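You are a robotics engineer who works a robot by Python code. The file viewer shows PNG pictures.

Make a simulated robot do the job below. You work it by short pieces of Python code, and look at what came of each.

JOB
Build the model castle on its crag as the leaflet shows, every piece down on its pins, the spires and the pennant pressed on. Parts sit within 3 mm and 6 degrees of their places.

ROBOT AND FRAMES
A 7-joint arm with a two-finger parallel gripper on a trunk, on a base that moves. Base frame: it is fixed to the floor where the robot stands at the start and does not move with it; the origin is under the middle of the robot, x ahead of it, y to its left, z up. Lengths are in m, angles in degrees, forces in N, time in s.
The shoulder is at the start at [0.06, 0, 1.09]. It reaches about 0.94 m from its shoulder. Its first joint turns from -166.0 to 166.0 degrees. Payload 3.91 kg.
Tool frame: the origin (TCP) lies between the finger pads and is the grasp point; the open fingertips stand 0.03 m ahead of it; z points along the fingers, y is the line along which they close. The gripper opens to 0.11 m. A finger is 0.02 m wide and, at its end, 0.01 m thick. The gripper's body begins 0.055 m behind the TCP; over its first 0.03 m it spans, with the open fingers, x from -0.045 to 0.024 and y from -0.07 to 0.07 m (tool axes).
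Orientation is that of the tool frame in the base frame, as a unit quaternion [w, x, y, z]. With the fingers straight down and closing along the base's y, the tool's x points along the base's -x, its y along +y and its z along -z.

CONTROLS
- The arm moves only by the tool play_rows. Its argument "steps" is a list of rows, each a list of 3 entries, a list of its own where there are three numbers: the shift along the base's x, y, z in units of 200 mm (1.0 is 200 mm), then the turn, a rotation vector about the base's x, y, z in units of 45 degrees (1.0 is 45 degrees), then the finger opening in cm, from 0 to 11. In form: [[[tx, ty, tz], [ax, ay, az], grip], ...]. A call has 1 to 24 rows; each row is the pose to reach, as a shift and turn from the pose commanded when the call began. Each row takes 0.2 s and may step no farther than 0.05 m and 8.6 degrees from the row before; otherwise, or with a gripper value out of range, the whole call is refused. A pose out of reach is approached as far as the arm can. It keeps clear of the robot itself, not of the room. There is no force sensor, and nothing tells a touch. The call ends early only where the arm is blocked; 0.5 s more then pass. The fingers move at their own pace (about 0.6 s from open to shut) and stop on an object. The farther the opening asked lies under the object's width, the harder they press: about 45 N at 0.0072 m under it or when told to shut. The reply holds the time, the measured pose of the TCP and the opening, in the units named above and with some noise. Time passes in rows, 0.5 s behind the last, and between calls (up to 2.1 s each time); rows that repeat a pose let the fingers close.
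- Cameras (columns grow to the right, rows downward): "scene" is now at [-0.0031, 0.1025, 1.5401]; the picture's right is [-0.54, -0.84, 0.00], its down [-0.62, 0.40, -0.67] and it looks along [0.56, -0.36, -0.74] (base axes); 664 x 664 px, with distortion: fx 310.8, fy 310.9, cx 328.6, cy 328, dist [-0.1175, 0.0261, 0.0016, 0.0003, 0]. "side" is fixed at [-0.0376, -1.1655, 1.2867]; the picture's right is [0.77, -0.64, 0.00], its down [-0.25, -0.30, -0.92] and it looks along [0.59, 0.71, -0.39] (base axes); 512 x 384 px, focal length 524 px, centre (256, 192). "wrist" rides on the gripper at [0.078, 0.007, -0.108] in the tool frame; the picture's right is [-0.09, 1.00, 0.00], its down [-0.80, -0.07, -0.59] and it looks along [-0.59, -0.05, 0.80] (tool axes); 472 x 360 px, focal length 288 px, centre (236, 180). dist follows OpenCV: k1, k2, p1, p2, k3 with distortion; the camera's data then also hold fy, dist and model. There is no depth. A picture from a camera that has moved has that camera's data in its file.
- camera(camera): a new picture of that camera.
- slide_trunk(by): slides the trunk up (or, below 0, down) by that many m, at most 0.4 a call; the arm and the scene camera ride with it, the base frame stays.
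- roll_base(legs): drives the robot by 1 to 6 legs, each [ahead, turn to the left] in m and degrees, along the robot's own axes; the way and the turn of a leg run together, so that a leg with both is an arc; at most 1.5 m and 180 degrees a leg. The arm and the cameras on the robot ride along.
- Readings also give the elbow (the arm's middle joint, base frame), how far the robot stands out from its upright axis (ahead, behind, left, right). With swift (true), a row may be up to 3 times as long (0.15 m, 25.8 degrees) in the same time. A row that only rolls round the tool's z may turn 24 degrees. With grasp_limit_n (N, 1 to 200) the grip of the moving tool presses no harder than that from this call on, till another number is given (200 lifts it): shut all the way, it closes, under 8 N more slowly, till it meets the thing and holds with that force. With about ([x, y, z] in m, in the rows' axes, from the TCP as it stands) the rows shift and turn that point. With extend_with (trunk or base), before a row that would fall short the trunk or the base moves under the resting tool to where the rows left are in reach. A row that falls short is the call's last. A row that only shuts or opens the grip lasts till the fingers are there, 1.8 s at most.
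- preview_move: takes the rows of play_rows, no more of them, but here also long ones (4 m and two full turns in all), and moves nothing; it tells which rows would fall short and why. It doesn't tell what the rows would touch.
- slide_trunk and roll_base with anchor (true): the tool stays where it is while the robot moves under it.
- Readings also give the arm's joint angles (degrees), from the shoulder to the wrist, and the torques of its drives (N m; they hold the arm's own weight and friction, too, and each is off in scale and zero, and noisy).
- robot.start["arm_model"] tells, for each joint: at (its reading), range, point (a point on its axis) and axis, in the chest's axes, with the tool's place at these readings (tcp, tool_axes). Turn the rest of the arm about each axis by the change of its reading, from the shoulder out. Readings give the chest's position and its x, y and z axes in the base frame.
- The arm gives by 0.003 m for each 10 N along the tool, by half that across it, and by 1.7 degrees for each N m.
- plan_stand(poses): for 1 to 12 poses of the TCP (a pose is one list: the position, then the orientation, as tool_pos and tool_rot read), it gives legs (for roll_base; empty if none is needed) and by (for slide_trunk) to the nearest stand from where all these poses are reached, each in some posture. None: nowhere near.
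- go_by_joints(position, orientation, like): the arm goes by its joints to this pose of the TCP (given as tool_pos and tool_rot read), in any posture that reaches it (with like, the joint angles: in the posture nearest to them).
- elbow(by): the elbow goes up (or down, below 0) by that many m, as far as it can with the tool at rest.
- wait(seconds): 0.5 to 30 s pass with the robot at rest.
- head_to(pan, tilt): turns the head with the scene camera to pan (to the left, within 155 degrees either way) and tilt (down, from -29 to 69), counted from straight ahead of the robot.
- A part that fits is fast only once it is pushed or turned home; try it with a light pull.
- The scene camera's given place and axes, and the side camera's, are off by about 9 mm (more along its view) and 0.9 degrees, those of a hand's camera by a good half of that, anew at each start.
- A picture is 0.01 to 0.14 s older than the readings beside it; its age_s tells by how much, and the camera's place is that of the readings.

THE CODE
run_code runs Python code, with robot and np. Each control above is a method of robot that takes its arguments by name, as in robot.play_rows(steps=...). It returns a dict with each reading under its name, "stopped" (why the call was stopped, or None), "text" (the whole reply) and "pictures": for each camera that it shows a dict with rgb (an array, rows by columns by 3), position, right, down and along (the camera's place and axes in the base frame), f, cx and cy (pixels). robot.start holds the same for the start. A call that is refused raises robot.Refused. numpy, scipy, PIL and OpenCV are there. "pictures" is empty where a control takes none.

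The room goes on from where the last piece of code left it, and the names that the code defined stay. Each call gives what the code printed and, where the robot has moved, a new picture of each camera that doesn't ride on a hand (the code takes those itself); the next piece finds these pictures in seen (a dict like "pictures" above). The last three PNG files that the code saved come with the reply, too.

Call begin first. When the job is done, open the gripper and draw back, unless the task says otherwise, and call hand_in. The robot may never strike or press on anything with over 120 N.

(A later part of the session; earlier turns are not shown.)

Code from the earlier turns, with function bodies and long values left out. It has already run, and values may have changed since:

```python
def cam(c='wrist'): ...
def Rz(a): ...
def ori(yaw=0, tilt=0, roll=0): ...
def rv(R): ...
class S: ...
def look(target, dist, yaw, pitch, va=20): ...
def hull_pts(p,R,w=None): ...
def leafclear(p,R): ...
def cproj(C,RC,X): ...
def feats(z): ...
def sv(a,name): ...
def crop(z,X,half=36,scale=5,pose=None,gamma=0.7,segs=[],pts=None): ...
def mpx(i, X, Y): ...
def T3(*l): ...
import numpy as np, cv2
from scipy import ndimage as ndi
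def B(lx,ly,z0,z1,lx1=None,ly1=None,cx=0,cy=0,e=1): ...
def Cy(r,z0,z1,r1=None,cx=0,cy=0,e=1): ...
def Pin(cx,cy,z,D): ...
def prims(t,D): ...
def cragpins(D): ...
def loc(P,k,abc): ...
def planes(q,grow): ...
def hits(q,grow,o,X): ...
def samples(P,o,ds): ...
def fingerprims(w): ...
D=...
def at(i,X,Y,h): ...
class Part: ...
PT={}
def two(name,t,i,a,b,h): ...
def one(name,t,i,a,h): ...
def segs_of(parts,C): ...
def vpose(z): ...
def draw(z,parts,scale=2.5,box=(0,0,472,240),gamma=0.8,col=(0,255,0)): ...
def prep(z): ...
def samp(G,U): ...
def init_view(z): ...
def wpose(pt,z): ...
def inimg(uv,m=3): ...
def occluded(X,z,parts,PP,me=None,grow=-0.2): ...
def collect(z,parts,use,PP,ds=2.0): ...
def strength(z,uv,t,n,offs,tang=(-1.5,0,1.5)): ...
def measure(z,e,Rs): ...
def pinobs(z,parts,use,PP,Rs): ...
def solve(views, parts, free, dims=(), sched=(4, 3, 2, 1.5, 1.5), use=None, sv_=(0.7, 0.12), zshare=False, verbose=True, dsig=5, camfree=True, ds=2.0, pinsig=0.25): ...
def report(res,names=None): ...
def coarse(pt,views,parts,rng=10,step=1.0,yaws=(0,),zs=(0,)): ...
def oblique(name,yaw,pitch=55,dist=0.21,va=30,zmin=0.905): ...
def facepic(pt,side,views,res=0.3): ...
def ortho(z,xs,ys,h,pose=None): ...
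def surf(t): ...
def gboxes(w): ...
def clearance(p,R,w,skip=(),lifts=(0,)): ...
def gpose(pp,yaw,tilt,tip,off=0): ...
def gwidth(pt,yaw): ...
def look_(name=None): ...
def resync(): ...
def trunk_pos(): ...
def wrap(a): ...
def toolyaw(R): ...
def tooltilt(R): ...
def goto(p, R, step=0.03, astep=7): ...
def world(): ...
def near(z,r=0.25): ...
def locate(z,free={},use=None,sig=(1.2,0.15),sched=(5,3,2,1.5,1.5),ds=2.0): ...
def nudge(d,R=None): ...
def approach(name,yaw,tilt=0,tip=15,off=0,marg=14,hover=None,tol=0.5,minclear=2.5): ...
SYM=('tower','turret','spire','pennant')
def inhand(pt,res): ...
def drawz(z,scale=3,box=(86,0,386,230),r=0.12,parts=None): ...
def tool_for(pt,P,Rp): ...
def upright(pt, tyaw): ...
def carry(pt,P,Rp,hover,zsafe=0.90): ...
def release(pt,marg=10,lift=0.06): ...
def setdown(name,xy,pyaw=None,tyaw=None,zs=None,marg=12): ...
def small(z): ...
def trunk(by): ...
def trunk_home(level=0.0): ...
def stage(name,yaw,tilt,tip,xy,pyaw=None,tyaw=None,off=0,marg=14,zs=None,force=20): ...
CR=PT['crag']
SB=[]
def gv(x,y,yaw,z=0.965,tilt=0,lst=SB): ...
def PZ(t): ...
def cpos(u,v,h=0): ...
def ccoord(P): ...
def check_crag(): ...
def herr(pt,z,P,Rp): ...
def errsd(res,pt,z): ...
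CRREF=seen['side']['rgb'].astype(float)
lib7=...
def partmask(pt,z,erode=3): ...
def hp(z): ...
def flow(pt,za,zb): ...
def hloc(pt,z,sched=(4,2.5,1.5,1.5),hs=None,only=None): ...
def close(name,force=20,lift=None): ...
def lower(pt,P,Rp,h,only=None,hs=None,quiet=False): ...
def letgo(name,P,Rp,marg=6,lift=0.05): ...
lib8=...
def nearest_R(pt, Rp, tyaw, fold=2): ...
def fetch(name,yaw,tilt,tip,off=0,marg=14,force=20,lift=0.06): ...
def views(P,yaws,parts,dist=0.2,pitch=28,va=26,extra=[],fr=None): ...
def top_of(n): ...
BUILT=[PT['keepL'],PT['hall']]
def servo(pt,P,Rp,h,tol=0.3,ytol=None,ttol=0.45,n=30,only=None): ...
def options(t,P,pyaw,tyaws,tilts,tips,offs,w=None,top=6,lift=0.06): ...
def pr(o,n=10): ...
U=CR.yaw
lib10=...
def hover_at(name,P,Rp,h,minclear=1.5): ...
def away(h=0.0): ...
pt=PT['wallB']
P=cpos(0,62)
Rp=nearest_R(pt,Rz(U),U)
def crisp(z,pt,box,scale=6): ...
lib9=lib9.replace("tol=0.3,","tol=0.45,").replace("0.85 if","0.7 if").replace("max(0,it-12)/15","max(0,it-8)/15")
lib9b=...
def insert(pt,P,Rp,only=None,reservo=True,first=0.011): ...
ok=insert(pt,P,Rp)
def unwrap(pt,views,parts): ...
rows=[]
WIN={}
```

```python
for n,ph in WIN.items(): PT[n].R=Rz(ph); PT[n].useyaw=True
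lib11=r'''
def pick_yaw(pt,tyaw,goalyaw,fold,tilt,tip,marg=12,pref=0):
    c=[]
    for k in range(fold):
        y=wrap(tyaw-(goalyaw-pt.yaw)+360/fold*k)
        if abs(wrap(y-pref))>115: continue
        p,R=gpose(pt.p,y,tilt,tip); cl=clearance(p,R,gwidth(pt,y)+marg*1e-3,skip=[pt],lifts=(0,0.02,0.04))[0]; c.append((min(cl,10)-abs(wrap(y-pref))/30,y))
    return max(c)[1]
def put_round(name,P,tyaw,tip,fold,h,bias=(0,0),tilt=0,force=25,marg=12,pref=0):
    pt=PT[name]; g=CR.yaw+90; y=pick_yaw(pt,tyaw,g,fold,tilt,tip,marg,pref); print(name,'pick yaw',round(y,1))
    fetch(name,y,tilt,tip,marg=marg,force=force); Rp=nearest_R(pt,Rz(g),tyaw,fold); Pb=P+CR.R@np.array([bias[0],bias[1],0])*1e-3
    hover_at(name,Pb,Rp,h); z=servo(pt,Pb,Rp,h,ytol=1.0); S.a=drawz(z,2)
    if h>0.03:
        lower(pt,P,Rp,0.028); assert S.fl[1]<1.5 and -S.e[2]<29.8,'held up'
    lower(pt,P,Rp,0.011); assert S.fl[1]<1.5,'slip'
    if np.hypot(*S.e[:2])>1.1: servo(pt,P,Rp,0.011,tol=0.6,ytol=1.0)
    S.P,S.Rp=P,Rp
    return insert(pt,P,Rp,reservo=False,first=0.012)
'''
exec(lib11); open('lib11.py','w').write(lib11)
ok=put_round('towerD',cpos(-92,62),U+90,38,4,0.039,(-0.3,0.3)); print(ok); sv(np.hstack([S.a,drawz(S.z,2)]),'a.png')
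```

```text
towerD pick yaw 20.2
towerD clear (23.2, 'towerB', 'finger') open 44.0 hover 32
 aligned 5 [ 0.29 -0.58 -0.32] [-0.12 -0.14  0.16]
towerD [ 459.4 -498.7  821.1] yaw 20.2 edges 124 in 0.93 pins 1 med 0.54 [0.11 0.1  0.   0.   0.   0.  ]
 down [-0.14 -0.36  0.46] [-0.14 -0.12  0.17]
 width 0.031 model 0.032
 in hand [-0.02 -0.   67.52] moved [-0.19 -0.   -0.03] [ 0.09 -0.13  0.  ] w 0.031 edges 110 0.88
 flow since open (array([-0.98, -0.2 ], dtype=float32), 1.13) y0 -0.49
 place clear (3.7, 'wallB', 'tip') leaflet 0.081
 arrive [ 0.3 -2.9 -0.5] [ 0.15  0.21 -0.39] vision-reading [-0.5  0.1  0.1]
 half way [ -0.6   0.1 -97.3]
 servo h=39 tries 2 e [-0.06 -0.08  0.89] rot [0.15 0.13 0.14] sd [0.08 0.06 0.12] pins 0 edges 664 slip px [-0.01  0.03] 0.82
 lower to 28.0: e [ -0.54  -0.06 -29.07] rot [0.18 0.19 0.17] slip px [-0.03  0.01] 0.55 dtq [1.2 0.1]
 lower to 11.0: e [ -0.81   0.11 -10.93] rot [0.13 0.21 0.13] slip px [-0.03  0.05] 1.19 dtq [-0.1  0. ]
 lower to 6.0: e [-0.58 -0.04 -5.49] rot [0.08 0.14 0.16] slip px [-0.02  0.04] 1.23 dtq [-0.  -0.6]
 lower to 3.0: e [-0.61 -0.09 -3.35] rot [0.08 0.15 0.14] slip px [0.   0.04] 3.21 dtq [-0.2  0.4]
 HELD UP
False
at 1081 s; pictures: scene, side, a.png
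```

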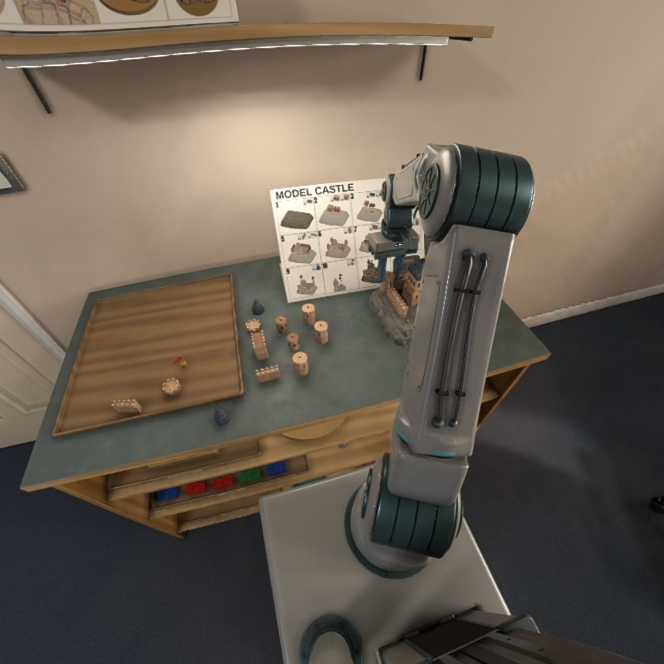

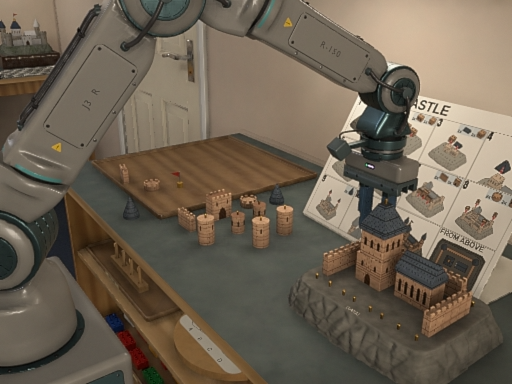

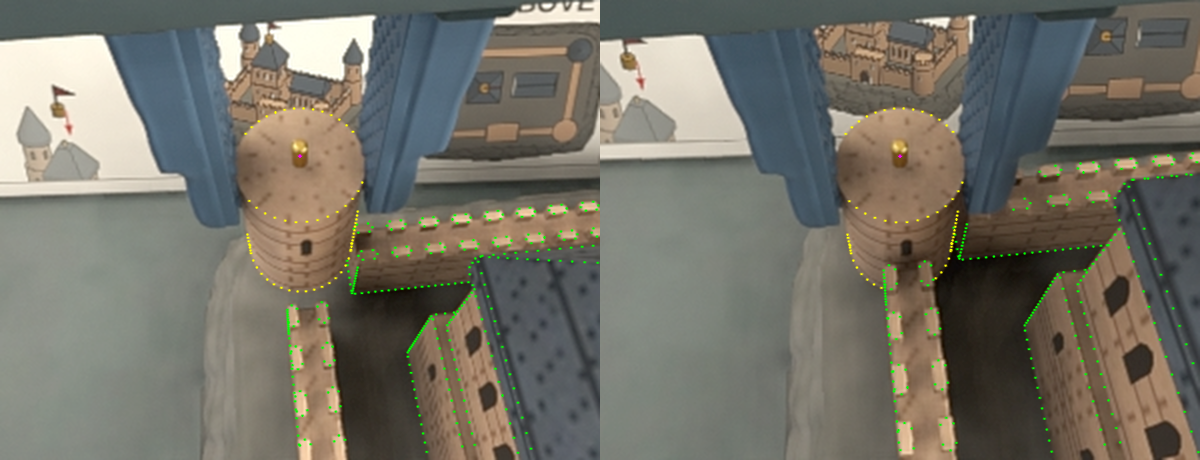

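```python
lib7=lib7.replace("round(float(np.percentile(np.linalg.norm(d,axis=1),75)),2)","round(float(np.percentile(np.linalg.norm(d,axis=1),50)),2)"); open('lib7.py','w').write(lib7)
for L in (lib7,lib8,lib9,lib9b,lib10,lib11): exec(L)
pt=PT['towerD']; z=lower(pt,S.P,S.Rp,-0.0012); assert -S.e[2]<1
z=letgo('towerD',S.P,S.Rp,lift=0.04); b=drawz(z,2); away()
ok=put_round('towerB',cpos(92,62),U+90,38,4,0.039,(0.3,0.3)); print(ok)
if ok: z=letgo('towerB',S.P,S.Rp,lift=0.04); sv(np.hstack([b,drawz(z,2)]),'a.png'); away()
```

```text
lower to -1.2: e [-0.61 -0.13  0.82] rot [0.05 0.15 0.11] slip px [0.05 0.15] 0.64 dtq [-0.2  0.5]
 placed towerD off (u,v,z) mm [-0.19  0.54 -0.83] rot [-0.04 -0.03 -0.11]
towerD [ 595.9 -709.3  864.9] yaw -3.5 edges 312 in 0.87 pins 2 med 0.48 [0.16 0.07 0.27 0.1  0.17 0.  ]
towerB pick yaw 16.9
towerB clear (18.0, 'wallF2', 'tip') open 44.0 hover 32
 aligned 3 [ 0.21 -0.34 -0.77] [0.27 0.29 0.31]
towerB [ 458.8 -424.8  821.1] yaw 16.9 edges 124 in 0.94 pins 1 med 0.71 [0.09 0.11 0.   0.   0.   0.  ]
 down [ 0.15 -0.21  0.83] [0.25 0.28 0.23]
 width 0.0308 model 0.032
 in hand [ 0.02  0.19 67.25] moved [-0.13  0.19  0.08] [ 0.   -0.12 -0.  ] w 0.0308 edges 109 0.94
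 flow since open (array([-0.48,  0.12], dtype=float32), 0.54) y0 0.13
 place clear (3.5, 'wallB', 'tip') leaflet 0.071
 arrive [ 2.   2.  -2.9] [-0.3  -0.18 -0.04] vision-reading [-0.6  0.  -0.3]
 half way [ -0.9  -0.6 -96.3]
 servo h=39 tries 3 e [-0.17 -0.27  0.92] rot [ 0.19  0.   -0.15] sd [0.09 0.06 0.15] pins 0 edges 715 slip px [-0.01  0.01] 0.18
 lower to 28.0: e [ -0.67   0.23 -28.06] rot [ 0.12  0.01 -0.17] slip px [-0.01  0.04] 0.18 dtq [0.6 0.5]
 lower to 11.0: e [ -0.46   0.29 -11.21] rot [ 0.14  0.02 -0.18] slip px [-0.02  0.02] 0.13 dtq [-0.1 -0.7]
 lower to 6.0: e [-0.54  0.35 -6.01] rot [ 0.17  0.04 -0.17] slip px [0.   0.05] 0.17 dtq [-0.1  0.5]
 lower to 3.0: e [-0.64  0.19 -2.89] rot [ 0.09  0.06 -0.19] slip px [0.   0.06] 0.15 dtq [ 0.1 -0.1]
 lower to -1.2: e [-0.74  0.18  0.54] rot [ 0.13  0.11 -0.21] slip px [-0.01  0.04] 0.16 dtq [1.7 0.8]
True
 placed towerB off (u,v,z) mm [ 0.03  0.44 -0.18] rot [0.09 0.05 0.21]
towerB [ 585.1 -893.2  865.5] yaw -3.1 edges 312 in 0.90 pins 2 med 0.55 [0.13 0.07 0.25 0.1  0.15 0.  ]
at 1117 s; pictures: scene, side, a.png
```

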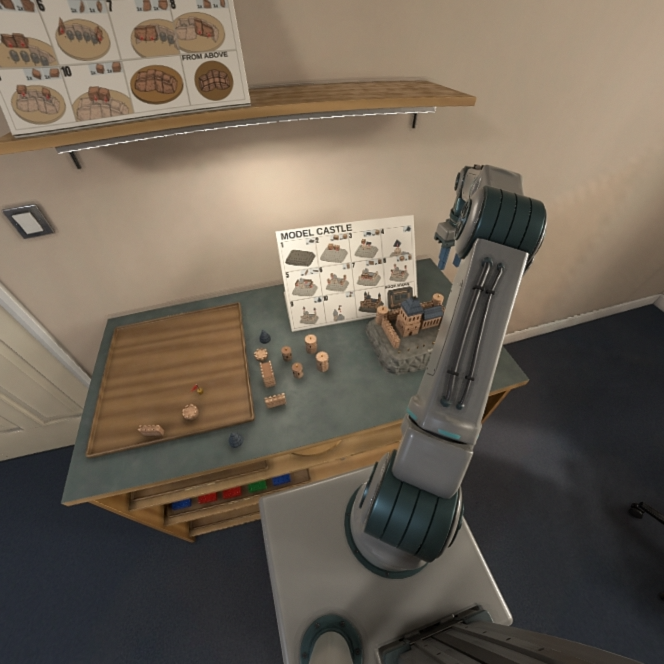

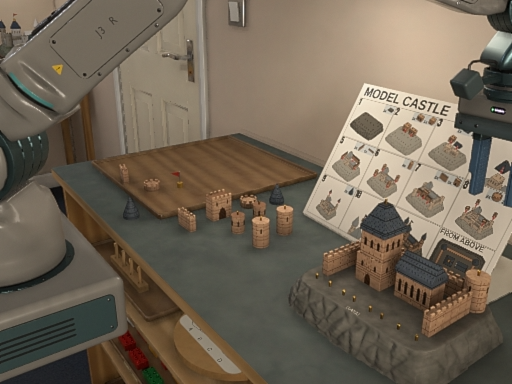

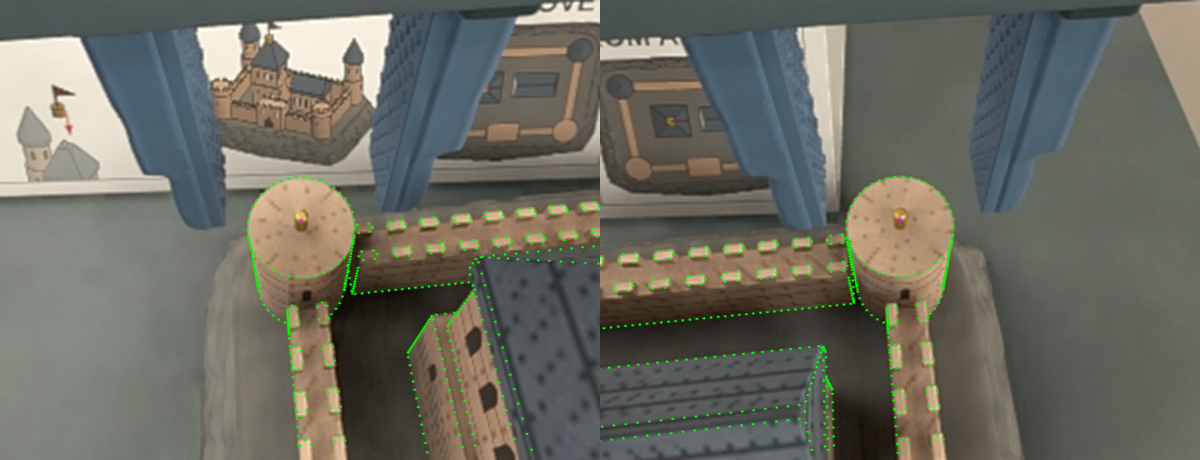

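```python
ims=[]
for n,u in [('towerC',-92),('towerA',92)]:
    ok=put_round(n,cpos(u,-62),U+90,33,4,0.039,(0,-0.5)); print(ok); assert ok
    z=letgo(n,S.P,S.Rp,lift=0.045); ims.append(drawz(z,2)); away()
sv(np.hstack(ims),'a.png')
```

```text
towerC pick yaw -37.7
towerC clear (26.3, 'towerA', 'finger') open 44.0 hover 37
 aligned 5 [-0.25  0.34 -1.74] [0.28 0.04 0.22]
towerC [ 532.  -499.7  821.1] yaw -37.7 edges 124 in 0.97 pins 1 med 0.23 [0.16 0.12 0.   0.   0.   0.  ]
 down [-0.69  0.18  0.18] [ 0.17 -0.36 -0.26]
 width 0.0308 model 0.032
 in hand [ 0.32  0.18 62.82] moved [-0.14  0.18 -0.  ] [-0.02 -0.04 -0.  ] w 0.0308 edges 104 0.93
 flow since open (array([-0.53, -0.1 ], dtype=float32), 0.6) y0 0.12
 place clear (13.3, 'kroof', 'body') leaflet 0.187
 arrive [0.4 2.8 1.7] [-0.05 -0.03  0.46] vision-reading [-0.1  1.7 -1.6]
 half way [ -1.2   0.5 -96.7]
 servo h=39 tries 4 e [-0.11 -0.4  -0.16] rot [-0.06 -0.2  -0.3 ] sd [0.13 0.08 0.22] pins 6 edges 481 slip px [-0.02  0.04] 0.17
 lower to 28.0: e [  0.15  -0.53 -29.42] rot [-0.14 -0.21 -0.36] slip px [-0.01  0.05] 0.15 dtq [0.9 0.3]
 lower to 11.0: e [ -0.03  -0.58 -10.53] rot [-0.15 -0.26 -0.35] slip px [-0.01  0.06] 0.16 dtq [-0. -0.]
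 lower to 6.0: e [-0.08 -0.66 -6.16] rot [-0.09 -0.19 -0.3 ] slip px [-0.02  0.05] 0.16 dtq [ 0.3 -0.3]
 lower to 3.0: e [ 0.07 -0.1  -3.11] rot [-0.07 -0.19 -0.3 ] slip px [-0.02  0.04] 0.15 dtq [-0.2 -0.1]
 lower to -1.2: e [ 0.12 -0.04  0.39] rot [ 0.01 -0.17 -0.36] slip px [-0.01  0.05] 0.16 dtq [1.3 1.1]
True
 placed towerC off (u,v,z) mm [-0.29 -0.25 -0.1 ] rot [-0.    0.09  0.36]
towerC [ 471.3 -701.9  865.6] yaw -3.0 edges 332 in 0.94 pins 2 med 0.30 [0.13 0.07 0.27 0.1  0.14 0.  ]
towerA pick yaw -24.2
towerA clear (28.1, 'turret2', 'tip') open 44.0 hover 37
 aligned 2 [-0.19  0.33 -1.43] [-0.04 -0.09  0.12]
towerA [ 601.7 -490.1  821.1] yaw -24.2 edges 124 in 0.98 pins 1 med 0.17 [0.12 0.12 0.   0.   0.   0.  ]
 down [ 0.18 -0.11  0.17] [-0.03  0.01  0.06]
 width 0.0307 model 0.032
 in hand [-0.35  0.12 62.92] moved [-0.13  0.12  0.09] [-0.03 -0.05 -0.  ] w 0.0307 edges 103 0.89
 flow since open (array([-0.35,  0.06], dtype=float32), 0.48) y0 -0.07
 place clear (14.6, 'wallS2', 'tip') leaflet 0.178
 arrive [ 2.  -0.3  0.6] [-0.    0.4   0.32] vision-reading [-1.   0.5 -1. ]
 half way [ -1.2  -0.1 -96.6]
 servo h=39 tries 6 e [ 0.23 -0.22  0.67] rot [-0.14 -0.14 -0.36] sd [0.13 0.09 0.21] pins 6 edges 413 slip px [0.   0.07] 0.26
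 lower to 28.0: e [  0.57  -0.16 -28.52] rot [-0.17 -0.1  -0.39] slip px [-0.02  0.08] 0.24 dtq [1.  0.4]
 lower to 11.0: e [  0.62  -0.03 -11.16] rot [-0.17 -0.11 -0.36] slip px [-0.    0.07] 0.26 dtq [-0.2 -0. ]
 lower to 6.0: e [ 0.8  -0.51 -6.4 ] rot [-0.27 -0.03 -0.35] slip px [-0.02  0.06] 0.22 dtq [1.  0.5]
 lower to 3.0: e [ 0.44  0.19 -2.6 ] rot [-0.18  0.04 -0.26] slip px [0.04 0.06] 0.18 dtq [-0.6  0.3]
 lower to -1.2: e [0.44 0.11 0.08] rot [-0.14  0.05 -0.24] slip px [0.01 0.07] 0.21 dtq [0.9 1.3]
True
 placed towerA off (u,v,z) mm [ 0.1  -0.36  0.04] rot [-0.11 -0.06  0.24]
towerA [ 460.5 -886.   865.7] yaw -3.1 edges 332 in 0.94 pins 2 med 0.45 [0.13 0.07 0.27 0.1  0.14 0.  ]
at 1178 s; pictures: scene, side, a.png
```

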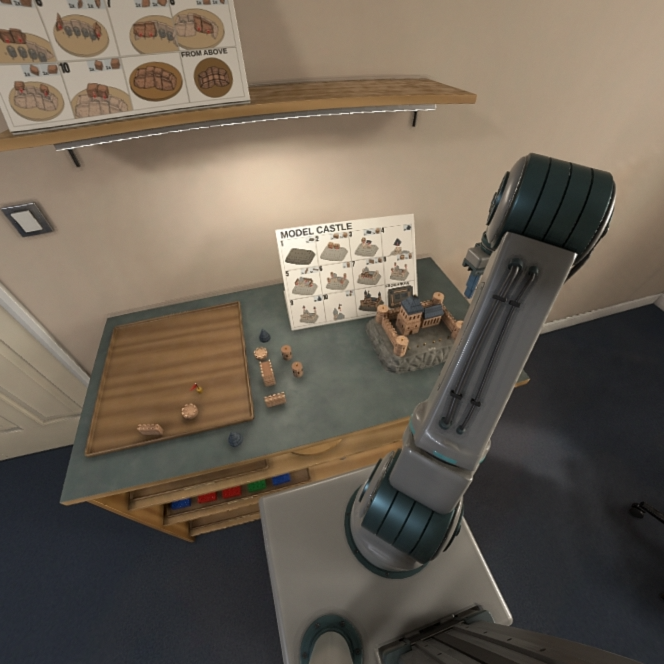

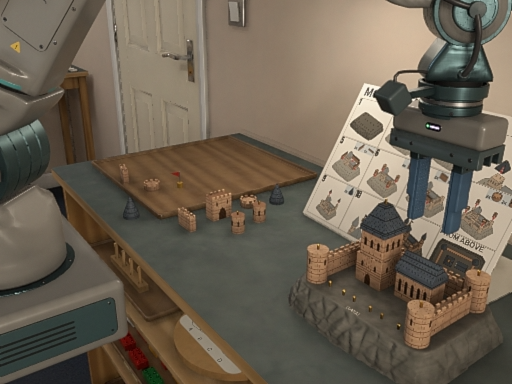

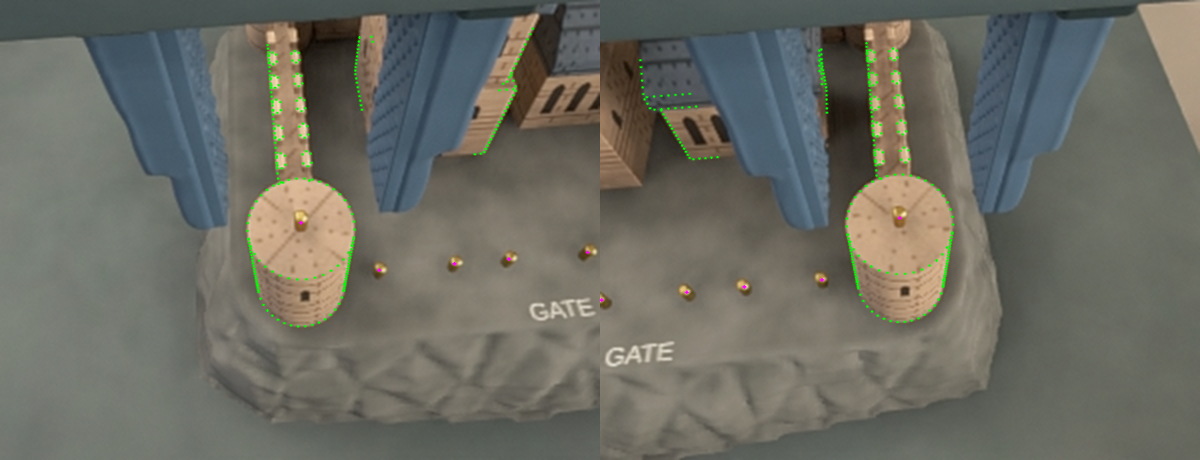

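```python
print('left'); o=options('wallF',cpos(-49.5,-62),U,[U,U+180],[-30,-25,-20,20,25,30,35],[12,18],[-14,-7,0,7,14],lift=0.07); pr(o,10)
print('right'); o=options('wallF',cpos(49.5,-62),U,[U,U+180],[-10,0,10],[14],[-6,0,6],lift=0.07); pr(o,8)
print('gate'); o=options('gate',cpos(0,-62),U,[U+90,U,U+180],[0,10],[30,37],[0],lift=0.07); pr(o,8)
```

```text
left
   (9.8, 87, -30, 18, -7, 'kroof', 'body', 0.154)
   (7.1, 87, -30, 12, -7, 'kroof', 'body', 0.151)
   (7.0, 87, -25, 18, 0, 'towerC', 'finger', 0.157)
   (4.9, -93, 35, 18, 7, 'kroof', 'body', 0.155)
   (4.7, 87, -30, 18, 0, 'towerC', 'finger', 0.155)
   (4.7, 87, -25, 12, 0, 'towerC', 'finger', 0.154)
   (4.2, -93, 30, 18, 0, 'kroof', 'body', 0.157)
   (3.9, 87, -20, 18, 0, 'kroof', 'body', 0.16)
   (3.8, 87, -25, 18, -7, 'kroof', 'body', 0.157)
   (3.4, 87, -30, 18, -14, 'kroof', 'body', 0.154)
right
   (23.2, -93, 0, 14, -6, 'towerA', 'finger', 0.154)
   (18.3, -93, -10, 14, -6, 'towerA', 'finger', 0.15)
   (18.3, 87, 10, 14, 6, 'towerA', 'finger', 0.153)
   (17.4, -93, 0, 14, 0, 'towerA', 'finger', 0.153)
   (17.0, 87, 0, 14, 0, 'kroof', 'body', 0.153)
   (13.3, -93, 10, 14, 0, 'kroof', 'upper', 0.154)
   (12.7, -93, -10, 14, 0, 'towerA', 'finger', 0.15)
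   (12.7, 87, 10, 14, 0, 'towerA', 'finger', 0.152)
gate
   (32.0, -3, 10, 37, 0, 'kroof', 'body', 0.185)
   (29.0, -3, 10, 30, 0, 'kroof', 'body', 0.181)
   (15.8, -3, 0, 37, 0, 'kroof', 'body', 0.184)
   (12.7, -3, 0, 30, 0, 'kroof', 'body', 0.181)
   (1.9, 87, 10, 37, 0, 'kroof', 'body', 0.166)
   (1.1, -93, 0, 37, 0, 'kroof', 'body', 0.168)
   (0.0, -93, 0, 30, 0, 'kroof', 'body', 0.164)
   (0.0, -93, 10, 30, 0, 'kroof', 'body', 0.165)
at 1178 s; pictures: none, as the robot has not moved
```

```python
lib12=r'''
def put_flat(name,pickyaw,tilt,tip,off,P,pyaw,tyaw,h,steps=(0.04,0.025),marg=12,force=30):
    pt=PT[name]; z=fetch(name,pickyaw,tilt,tip,off=off,marg=marg,force=force); S.b=drawz(z,2)
    Rp=nearest_R(pt,Rz(pyaw),tyaw); S.P,S.Rp=P,Rp
    hover_at(name,P,Rp,h); z=servo(pt,P,Rp,h,tol=0.4); S.a=drawz(z,2)
    for s in steps:
        lower(pt,P,Rp,s); assert S.fl[1]<1.2 and -S.e[2]<s*1e3+1.8 and np.hypot(*S.e[:2])<1.3,'held up or off'
    lower(pt,P,Rp,0.011); assert S.fl[1]<1.2,'slip'
    if np.hypot(*S.e[:2])>1.1: servo(pt,P,Rp,0.011,tol=0.6)
    return insert(pt,P,Rp,reservo=False,first=0.0125)
'''
exec(lib12); open('lib12.py','w').write(lib12)
print(options('wallF',cpos(-49.5,-62),U,[U+180],[-27,-28],[17],[-2,-4],lift=0.1))
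ok=put_flat('wallF2',PT['wallF2'].yaw+180,-28,17,-4,cpos(-49.5,-62),U,U+180,0.055); print(ok); sv(np.hstack([S.b,drawz(S.z,2)]),'a.png')
```

```text
[(7.3, 87, -27, 17, -2, 'towerC', 'finger', 0.156), (8.5, 87, -27, 17, -4, 'kroof', 'body', 0.156), (6.8, 87, -28, 17, -2, 'towerC', 'finger', 0.155), (8.4, 87, -28, 17, -4, 'towerC', 'finger', 0.155)]
wallF2 clear (28.7, 'gate', 'finger') open 24.1 hover 47
 aligned 3 [ 0.11  0.49 -0.56] [0.27 0.32 0.2 ]
wallF2 [ 464.4 -349.1  821.1] yaw -93.6 edges 133 in 0.98  [0.09 0.11 0.   0.   0.   0.14]
 down [ 0.4   0.59 -0.23] [0.18 0.33 0.14]
 width 0.0116 model 0.0121
 in hand [-17.88   0.2   45.38] moved [-0.06  0.2   0.  ] [ 0.06 -0.01  0.06] w 0.0116 edges 70 0.9
 flow since open (array([-1.44,  0.27], dtype=float32), 1.6) y0 -0.08
 CRAG CHECK [0.55 0.79] 0.47
Traceback (most recent call last):
  File "code78", line 15, in <module>
    ok=put_flat('wallF2',PT['wallF2'].yaw+180,-28,17,-4,cpos(-49.5,-62),U,U+180,0.055); print(ok); sv(np.hstack([S.b,drawz(S.z,2)]),'a.png')
AssertionError
at 1191 s; pictures: scene, side
```

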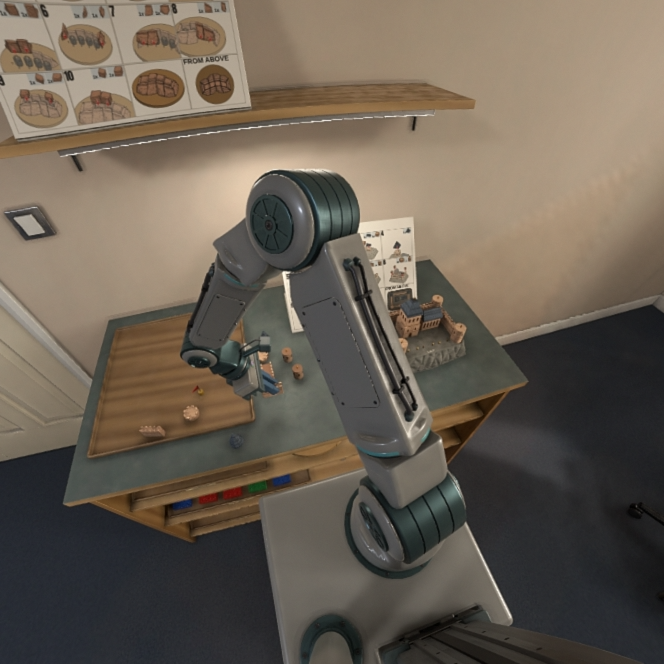

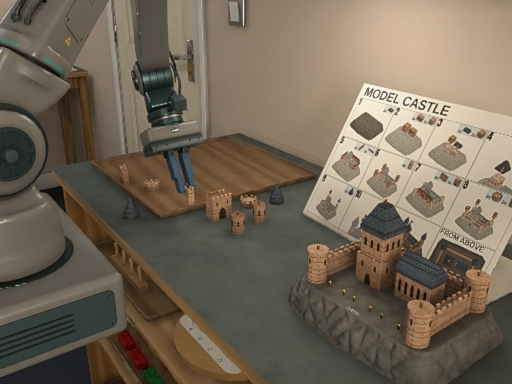

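```python
def check_crag():
    a=cam('side')['rgb'].astype(float); out=[]
    for (x0,y0,x1,y1) in [(292,305,345,335),(350,340,402,372),(440,345,495,372)]:
        T_=cv2.GaussianBlur(CRREF[y0:y1,x0:x1].mean(2).astype(np.float32),(0,0),0.8); I_=cv2.GaussianBlur(a[y0-8:y1+8,x0-8:x1+8].mean(2).astype(np.float32),(0,0),0.8)
        m=cv2.matchTemplate(I_,T_,cv2.TM_CCOEFF_NORMED); j,i=np.unravel_index(m.argmax(),m.shape); out.append((int(i-8),int(j-8),round(float(m.max()),2)))
    ok=sum(o[0]==0 and o[1]==0 and o[2]>0.7 for o in out)>=2; S.cc=out
    if not ok: print(' CRAG CHECK',out)
    return ok
print(check_crag(),S.cc); assert check_crag()
lib12=lib12.replace("    Rp=nearest_R(pt,Rz(pyaw),tyaw); S.P","    return put_held(name,P,pyaw,tyaw,h,steps)\ndef put_held(name,P,pyaw,tyaw,h,steps=(0.04,0.025)):\n    pt=PT[name]; Rp=nearest_R(pt,Rz(pyaw),tyaw); S.P"); exec(lib12); open('lib12.py','w').write(lib12)
ok=put_held('wallF2',cpos(-49.5,-62),U,U+180,0.055); print(ok); sv(np.hstack([S.b,drawz(S.z,2)]),'a.png')
```

```text
True [(0, 0, 0.96), (0, 0, 0.97), (0, 0, 0.99)]
 place clear (8.8, 'towerC', 'finger') leaflet 0.155
 arrive [ 2.7 -4.8  3.2] [ 0.36  0.08 -0.14] vision-reading [-1.8  1.8 -0.6]
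 half way [   1.3    0.  -104.9]
 servo h=55 tries 5 e [-0.33 -0.23  0.14] rot [-0.19  0.15 -0.12] sd [0.07 0.08 0.12] pins 2 edges 1022 slip px [-0.07  0.12] 0.71
 lower to 40.0: e [ -0.13  -0.24 -39.82] rot [-0.16  0.19 -0.18] slip px [0.32 0.2 ] 0.68 dtq [0.5 0.2]
 lower to 25.0: e [ -0.26  -0.1  -24.81] rot [-0.17  0.13 -0.19] slip px [0.3  0.17] 0.87 dtq [-0.1 -0.1]
 lower to 11.0: e [ -0.37  -0.11 -10.65] rot [-0.22  0.07 -0.2 ] slip px [-0.04 -0.09] 0.86 dtq [0.1 0. ]
 lower to 6.0: e [-0.2  -0.11 -6.55] rot [-0.31 -0.01 -0.27] slip px [-0.    0.02] 0.89 dtq [-0.3 -0.3]
 lower to 3.0: e [-0.02 -0.08 -3.38] rot [-0.33 -0.03 -0.27] slip px [-0.17  0.1 ] 1.02 dtq [ 0.2 -0. ]
 lower to -1.2: e [ 0.27 -0.1   0.36] rot [-0.51 -0.03 -0.47] slip px [-0.13  0.02] 1.0 dtq [1.3 1.1]
True
at 1207 s; pictures: scene, side, a.png
```

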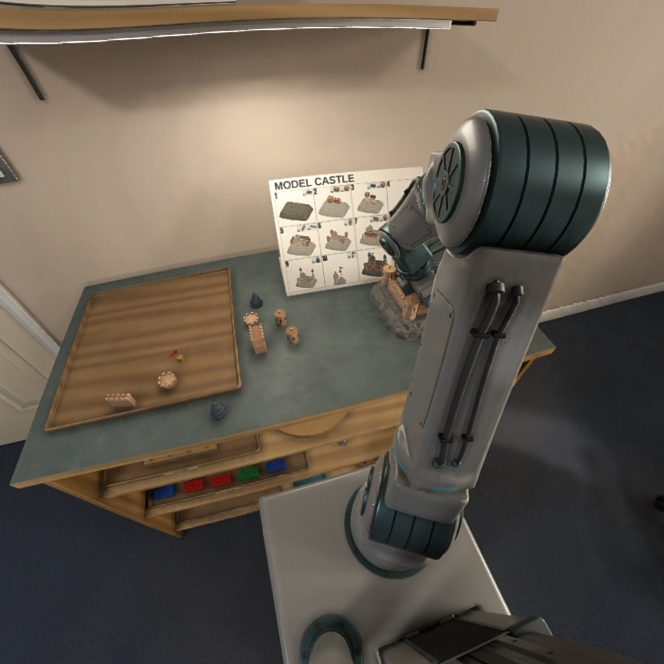

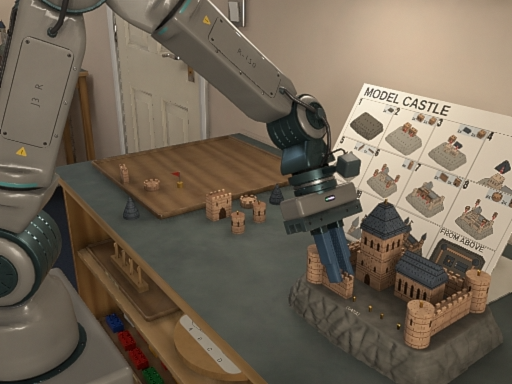

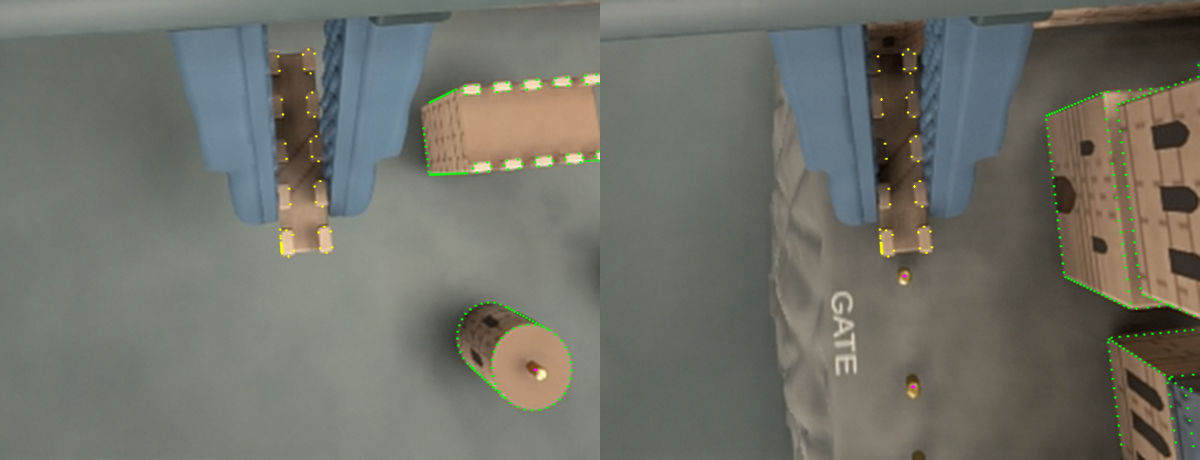

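```python
z=letgo('wallF2',S.P,S.Rp,lift=0.06); away()
lib12=lib12.replace("S.fl[1]<1.2","np.hypot(*S.fl[0])<1.0"); exec(lib12); open('lib12.py','w').write(lib12)
goto([0.50,-0.55,1.06],ori(0,0))
ok=put_flat('wallF1',PT['wallF1'].yaw,0,15,-5,cpos(49.5,-62),U,U,0.055); print(ok); sv(np.hstack([S.b,drawz(S.z,2)]),'a.png')
```

```text
placed wallF2 off (u,v,z) mm [-0.13  0.37 -0.72] rot [ 0.01 -0.13  0.  ]
wallF2 [ 469.5 -744.5  865. ] yaw -93.3 edges 298 in 0.93  [0.06 0.18 0.48 0.29 0.11 0.09]
wallF1 clear (68.0, 'crown1', 'tip') open 24.1 hover 31
 aligned 2 [-0.25 -0.22 -2.53] [0.05 0.11 0.18]
wallF1 [484.8 -36.5 825.2] yaw -107.2 edges 153 in 0.84  [0.32 0.77 0.   0.   0.   0.19]
 down [-0.43 -1.   -0.36] [0.12 0.09 0.17]
 width 0.0114 model 0.0121
 in hand [-5.82  0.09 45.23] moved [ 0.19  0.09 -0.13] [-0.01  0.03  0.04] w 0.0114 edges 97 0.77
 flow since open (array([-0.03, -0.15], dtype=float32), 0.58) y0 -0.19
 place clear (22.9, 'towerA', 'finger') leaflet 0.155
 arrive [ 6.7  1.7 -0.1] [-0.18  0.3  -0.12] vision-reading [-1.1  0.2  0.1]
 half way [  -0.1    0.2 -105.4]
 servo h=55 tries 9 e [0.21 0.29 0.37] rot [ 0.1  -0.08 -0.09] sd [0.07 0.09 0.14] pins 2 edges 857 slip px [ 0.22 -0.06] 0.48
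 lower to 40.0: e [ -0.09   0.78 -39.77] rot [ 0.15  0.01 -0.08] slip px [ 0.2  -0.04] 0.66 dtq [0.5 0.3]
 lower to 25.0: e [ -0.1    0.98 -25.33] rot [ 0.09  0.04 -0.1 ] slip px [ 0.24 -0.08] 0.47 dtq [-0.3 -0.2]
 lower to 11.0: e [ -0.25   0.91 -10.88] rot [ 0.05 -0.05  0.08] slip px [ 0.11 -0.08] 0.62 dtq [0.2 0. ]
 lower to 6.0: e [-0.6   0.33 -5.77] rot [ 0.08 -0.2   0.11] slip px [ 0.11 -0.07] 0.56 dtq [-0.2 -0.1]
 lower to 3.0: e [-0.59  0.43 -3.77] rot [ 0.11 -0.21  0.02] slip px [ 0.14 -0.08] 0.74 dtq [-0.  -0.2]
 lower to -1.2: e [-0.33  0.19  0.73] rot [ 0.07 -0.36  0.11] slip px [ 0.16 -0.03] 0.82 dtq [0.5 0.5]
True
at 1246 s; pictures: scene, side, a.png
```

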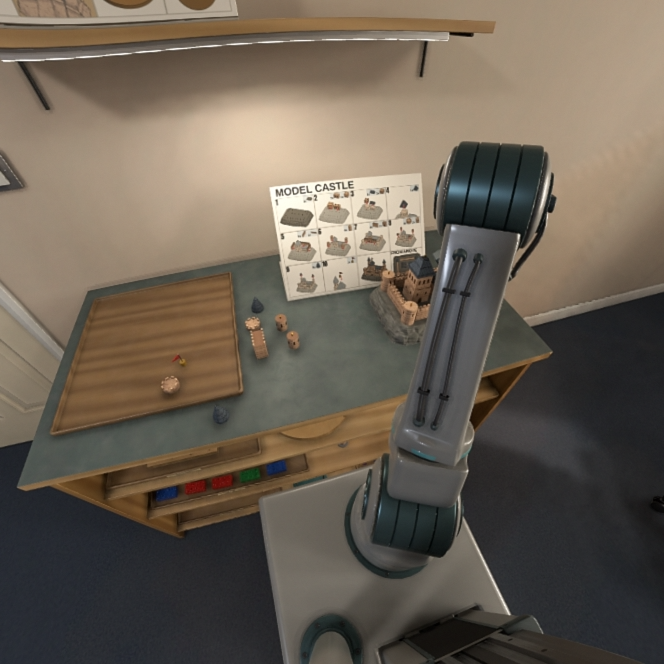

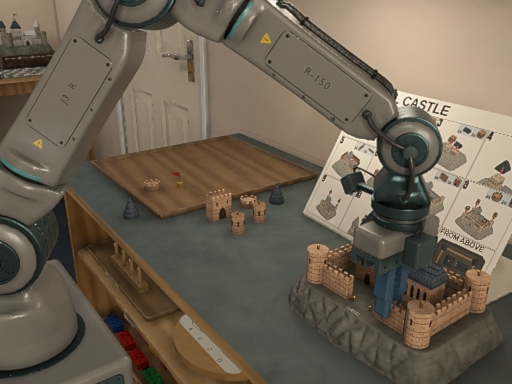

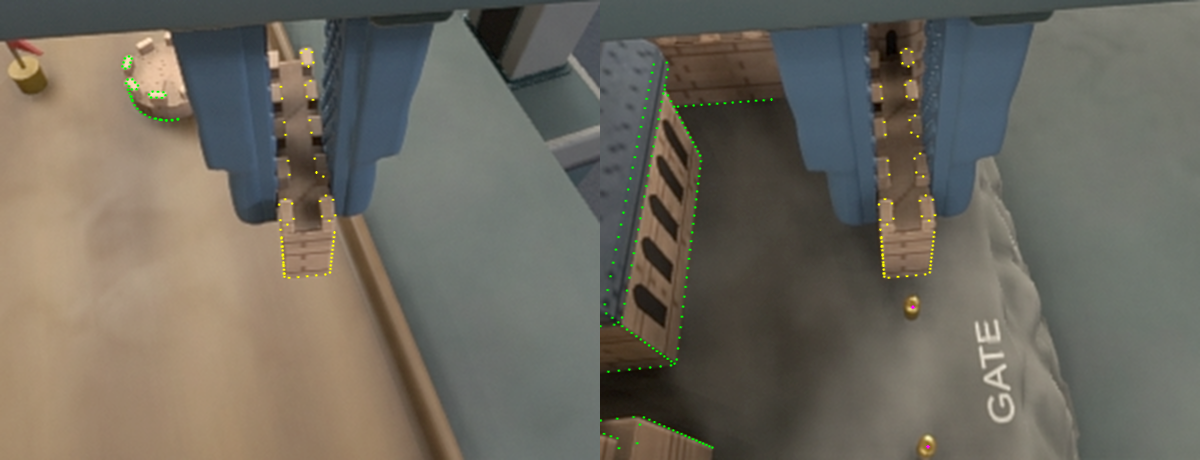

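```python
z=letgo('wallF1',S.P,S.Rp,lift=0.06); away()
ok=put_flat('gate',PT['gate'].yaw+90,5,37.5,0,cpos(0,-62),U,U+90,0.039,steps=(0.028,)); print(ok); sv(np.hstack([S.a,drawz(S.z,2)]),'a.png')
```

```text
placed wallF1 off (u,v,z) mm [ 0.26  0.42 -0.71] rot [ 0.09 -0.15 -0.44]
wallF1 [ 463.7 -843.8  865. ] yaw -93.8 edges 348 in 0.93  [0.06 0.16 0.33 0.19 0.11 0.09]
gate clear (31.6, 'crown2', 'tip') open 58.6 hover 30
 aligned 2 [-0.11  0.33  0.47] [-0.23 -0.11 -0.34]
gate [ 544.2 -348.8  821.1] yaw -3.2 edges 149 in 0.93  [0.11 0.09 0.   0.   0.   0.17]
 down [-0.19  0.26  0.22] [-0.23 -0.09 -0.35]
 width 0.0456 model 0.0466
 in hand [ 4.15  0.12 68.01] moved [0.11 0.12 0.06] [0.05 0.12 0.06] w 0.0456 edges 165 0.87
 flow since open (array([-0.05,  0.11], dtype=float32), 0.18) y0 0.06
 place clear (3.9, 'wallF2', 'tip') leaflet 0.184
 arrive [-0.1  2.7 -0.4] [ 0.06 -0.28  0.25] vision-reading [-0.4  0.4 -1. ]
 half way [ -0.3   0.8 -97.2]
 servo h=39 tries 17 e [-0.04 -0.28 -0.21] rot [ 0.29  0.13 -0.27] sd [0.07 0.07 0.09] pins 0 edges 1059 slip px [ 0.01 -0.03] 0.33
 lower to 28.0: e [ -0.49   0.04 -28.44] rot [ 0.26  0.16 -0.27] slip px [-0.   -0.03] 0.23 dtq [0.6 0.1]
 lower to 11.0: e [ -0.63   0.21 -10.98] rot [ 0.25  0.17 -0.28] slip px [ 0.01 -0.02] 0.22 dtq [-0.   0.2]
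 lower to 6.0: e [-0.64  0.27 -5.91] rot [ 0.24  0.15 -0.27] slip px [ 0.01 -0.03] 0.23 dtq [-0.5  0.1]
 lower to 3.0: e [-0.59  0.23 -3.36] rot [ 0.22  0.13 -0.26] slip px [ 0.02 -0.01] 0.24 dtq [ 0.  -0.3]
 lower to -1.2: e [-0.62  0.31  0.38] rot [ 0.12  0.12 -0.26] slip px [0.03 0.02] 0.38 dtq [0.9 0.9]
True
at 1287 s; pictures: scene, side, a.png
```

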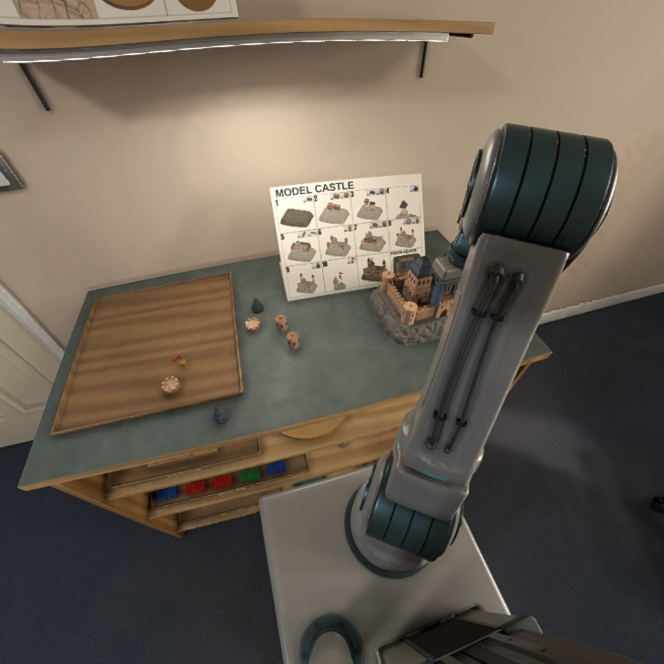

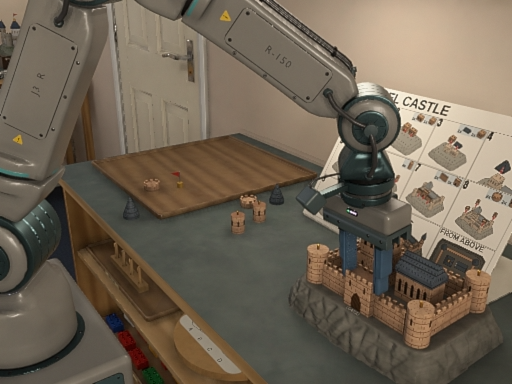

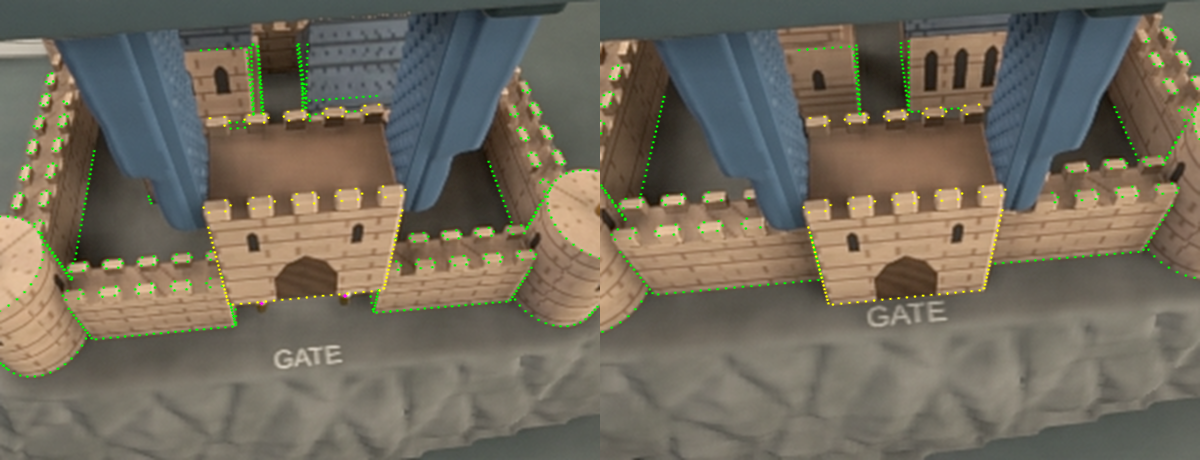

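```python
z=letgo('gate',S.P,S.Rp,lift=0.05); away()
def tour(L,zmin=0.02):
    top=max(q.p[2]+surf(q.t)[:,2].max() for q in BUILT); vs=[]; S.g=11
    for (u,v,h,yw,pitch) in L:
        d=0.17
        while True:
            p,R=look(cpos(u,v,h),d,yw,pitch,24)
            if hull_pts(p,R,0.11)[:,2].min()>top+zmin: break
            d+=0.005
        assert leafclear(p,R)[0]>0.02,(u,v,yw)
        goto(p,R); vs.append(look_())
    return vs
def refit(vs,parts,fr=(0.6,0.6,0.02,0.02,0.02,0.7),show_=True):
    for q in vs: q['sig']=(1.2,0.12)
    res=solve(vs,[q for q in PT.values()],{q:fr[:5]+(0 if q.t in SYM else fr[5],) for q in parts},use=BUILT,sched=(3,2,1.5,1.5),ds=2.0)
    if show_:
      for n,q in PT.items():
        if q in parts: print(f'  {n:8s}','uvz',np.round(ccoord(q.p),1),'off',np.round((q.p-q.goal[0])@CR.R*1e3,2),'rot',np.round(rv(q.R@q.goal[1].T),1),'fit',round(float(np.mean(res['stat'].get((q,'e'),np.array([9]))<0.6)),2))
    return res
TV=tour([(0,-30,40,-4,28),(60,0,50,86,28),(-50,0,50,86,24),(-60,50,50,-4,22),(60,50,50,-4,22),(50,0,50,-94,24),(-60,0,50,-94,28),(0,40,50,-165,22)])
goto([0.48,-0.70,1.09],ori(-60))
res=refit(TV,[q for q in BUILT if q.t not in('keepL','hall')])
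sv(np.vstack([drawz(TV[i],2.5,(0,0,472,230),0.3) for i in (0,7)]),'a.png')
```

```text
placed gate off (u,v,z) mm [ 0.51  0.62 -0.67] rot [-0.29  0.14  0.01]
gate [ 466.8 -794.6  865. ] yaw -93.3 edges 344 in 0.90  [0.09 0.08 0.18 0.12 0.09 0.13]
  keepU    uvz [-34.1   9.5  45.5] off [ 0.18 -0.14 -0.25] rot [ 0.1 -0.2 -0.5] fit 0.62
  hroof    uvz [37.2 12.1 40.3] off [ 0.23 -0.14  0.35] rot [ 0.2  0.2 -0. ] fit 0.73
  wallB    uvz [ 0.2 61.8 -0. ] off [ 0.22 -0.18 -0.01] rot [ 0.  -0.  -0.1] fit 0.95
  wallS1   uvz [-92.3  -0.4  -0. ] off [-0.33 -0.4  -0.01] rot [ 0.  0. -0.] fit 0.93
  wallS2   uvz [92.1 -0.4 -0. ] off [ 0.06 -0.37 -0.  ] rot [ 0. -0.  0.] fit 0.92
  wallF1   uvz [ 49.5 -61.6  -0. ] off [ 0.05  0.41 -0.  ] rot [-0. -0.  0.] fit 0.88
  wallF2   uvz [-49.7 -61.6  -0. ] off [-0.2   0.41 -0.  ] rot [ 0.  -0.  -0.1] fit 0.88
  gate     uvz [  0.2 -61.7   0. ] off [0.21 0.34 0.01] rot [-0.  -0.   0.1] fit 0.91
  towerA   uvz [ 91.9 -62.1  -0. ] off [-0.11 -0.1  -0.  ] rot [-0.  -0.   0.2] fit 0.86
  towerB   uvz [92.  62.4  0. ] off [-0.02  0.37  0.  ] rot [-0.   0.   0.2] fit 0.87
  towerC   uvz [-92.4 -62.1  -0. ] off [-0.45 -0.07 -0.  ] rot [-0.  -0.   0.4] fit 0.82
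  towerD   uvz [-92.3  62.3  -0. ] off [-0.31  0.28 -0.01] rot [ 0.  -0.  -0.1] fit 0.88
  kroof    uvz [-34.    9.6  83.8] off [-0.02  0.38  0.  ] rot [-0.   0.  -0.4] fit 0.6
at 1314 s; pictures: scene, side, a.png
```

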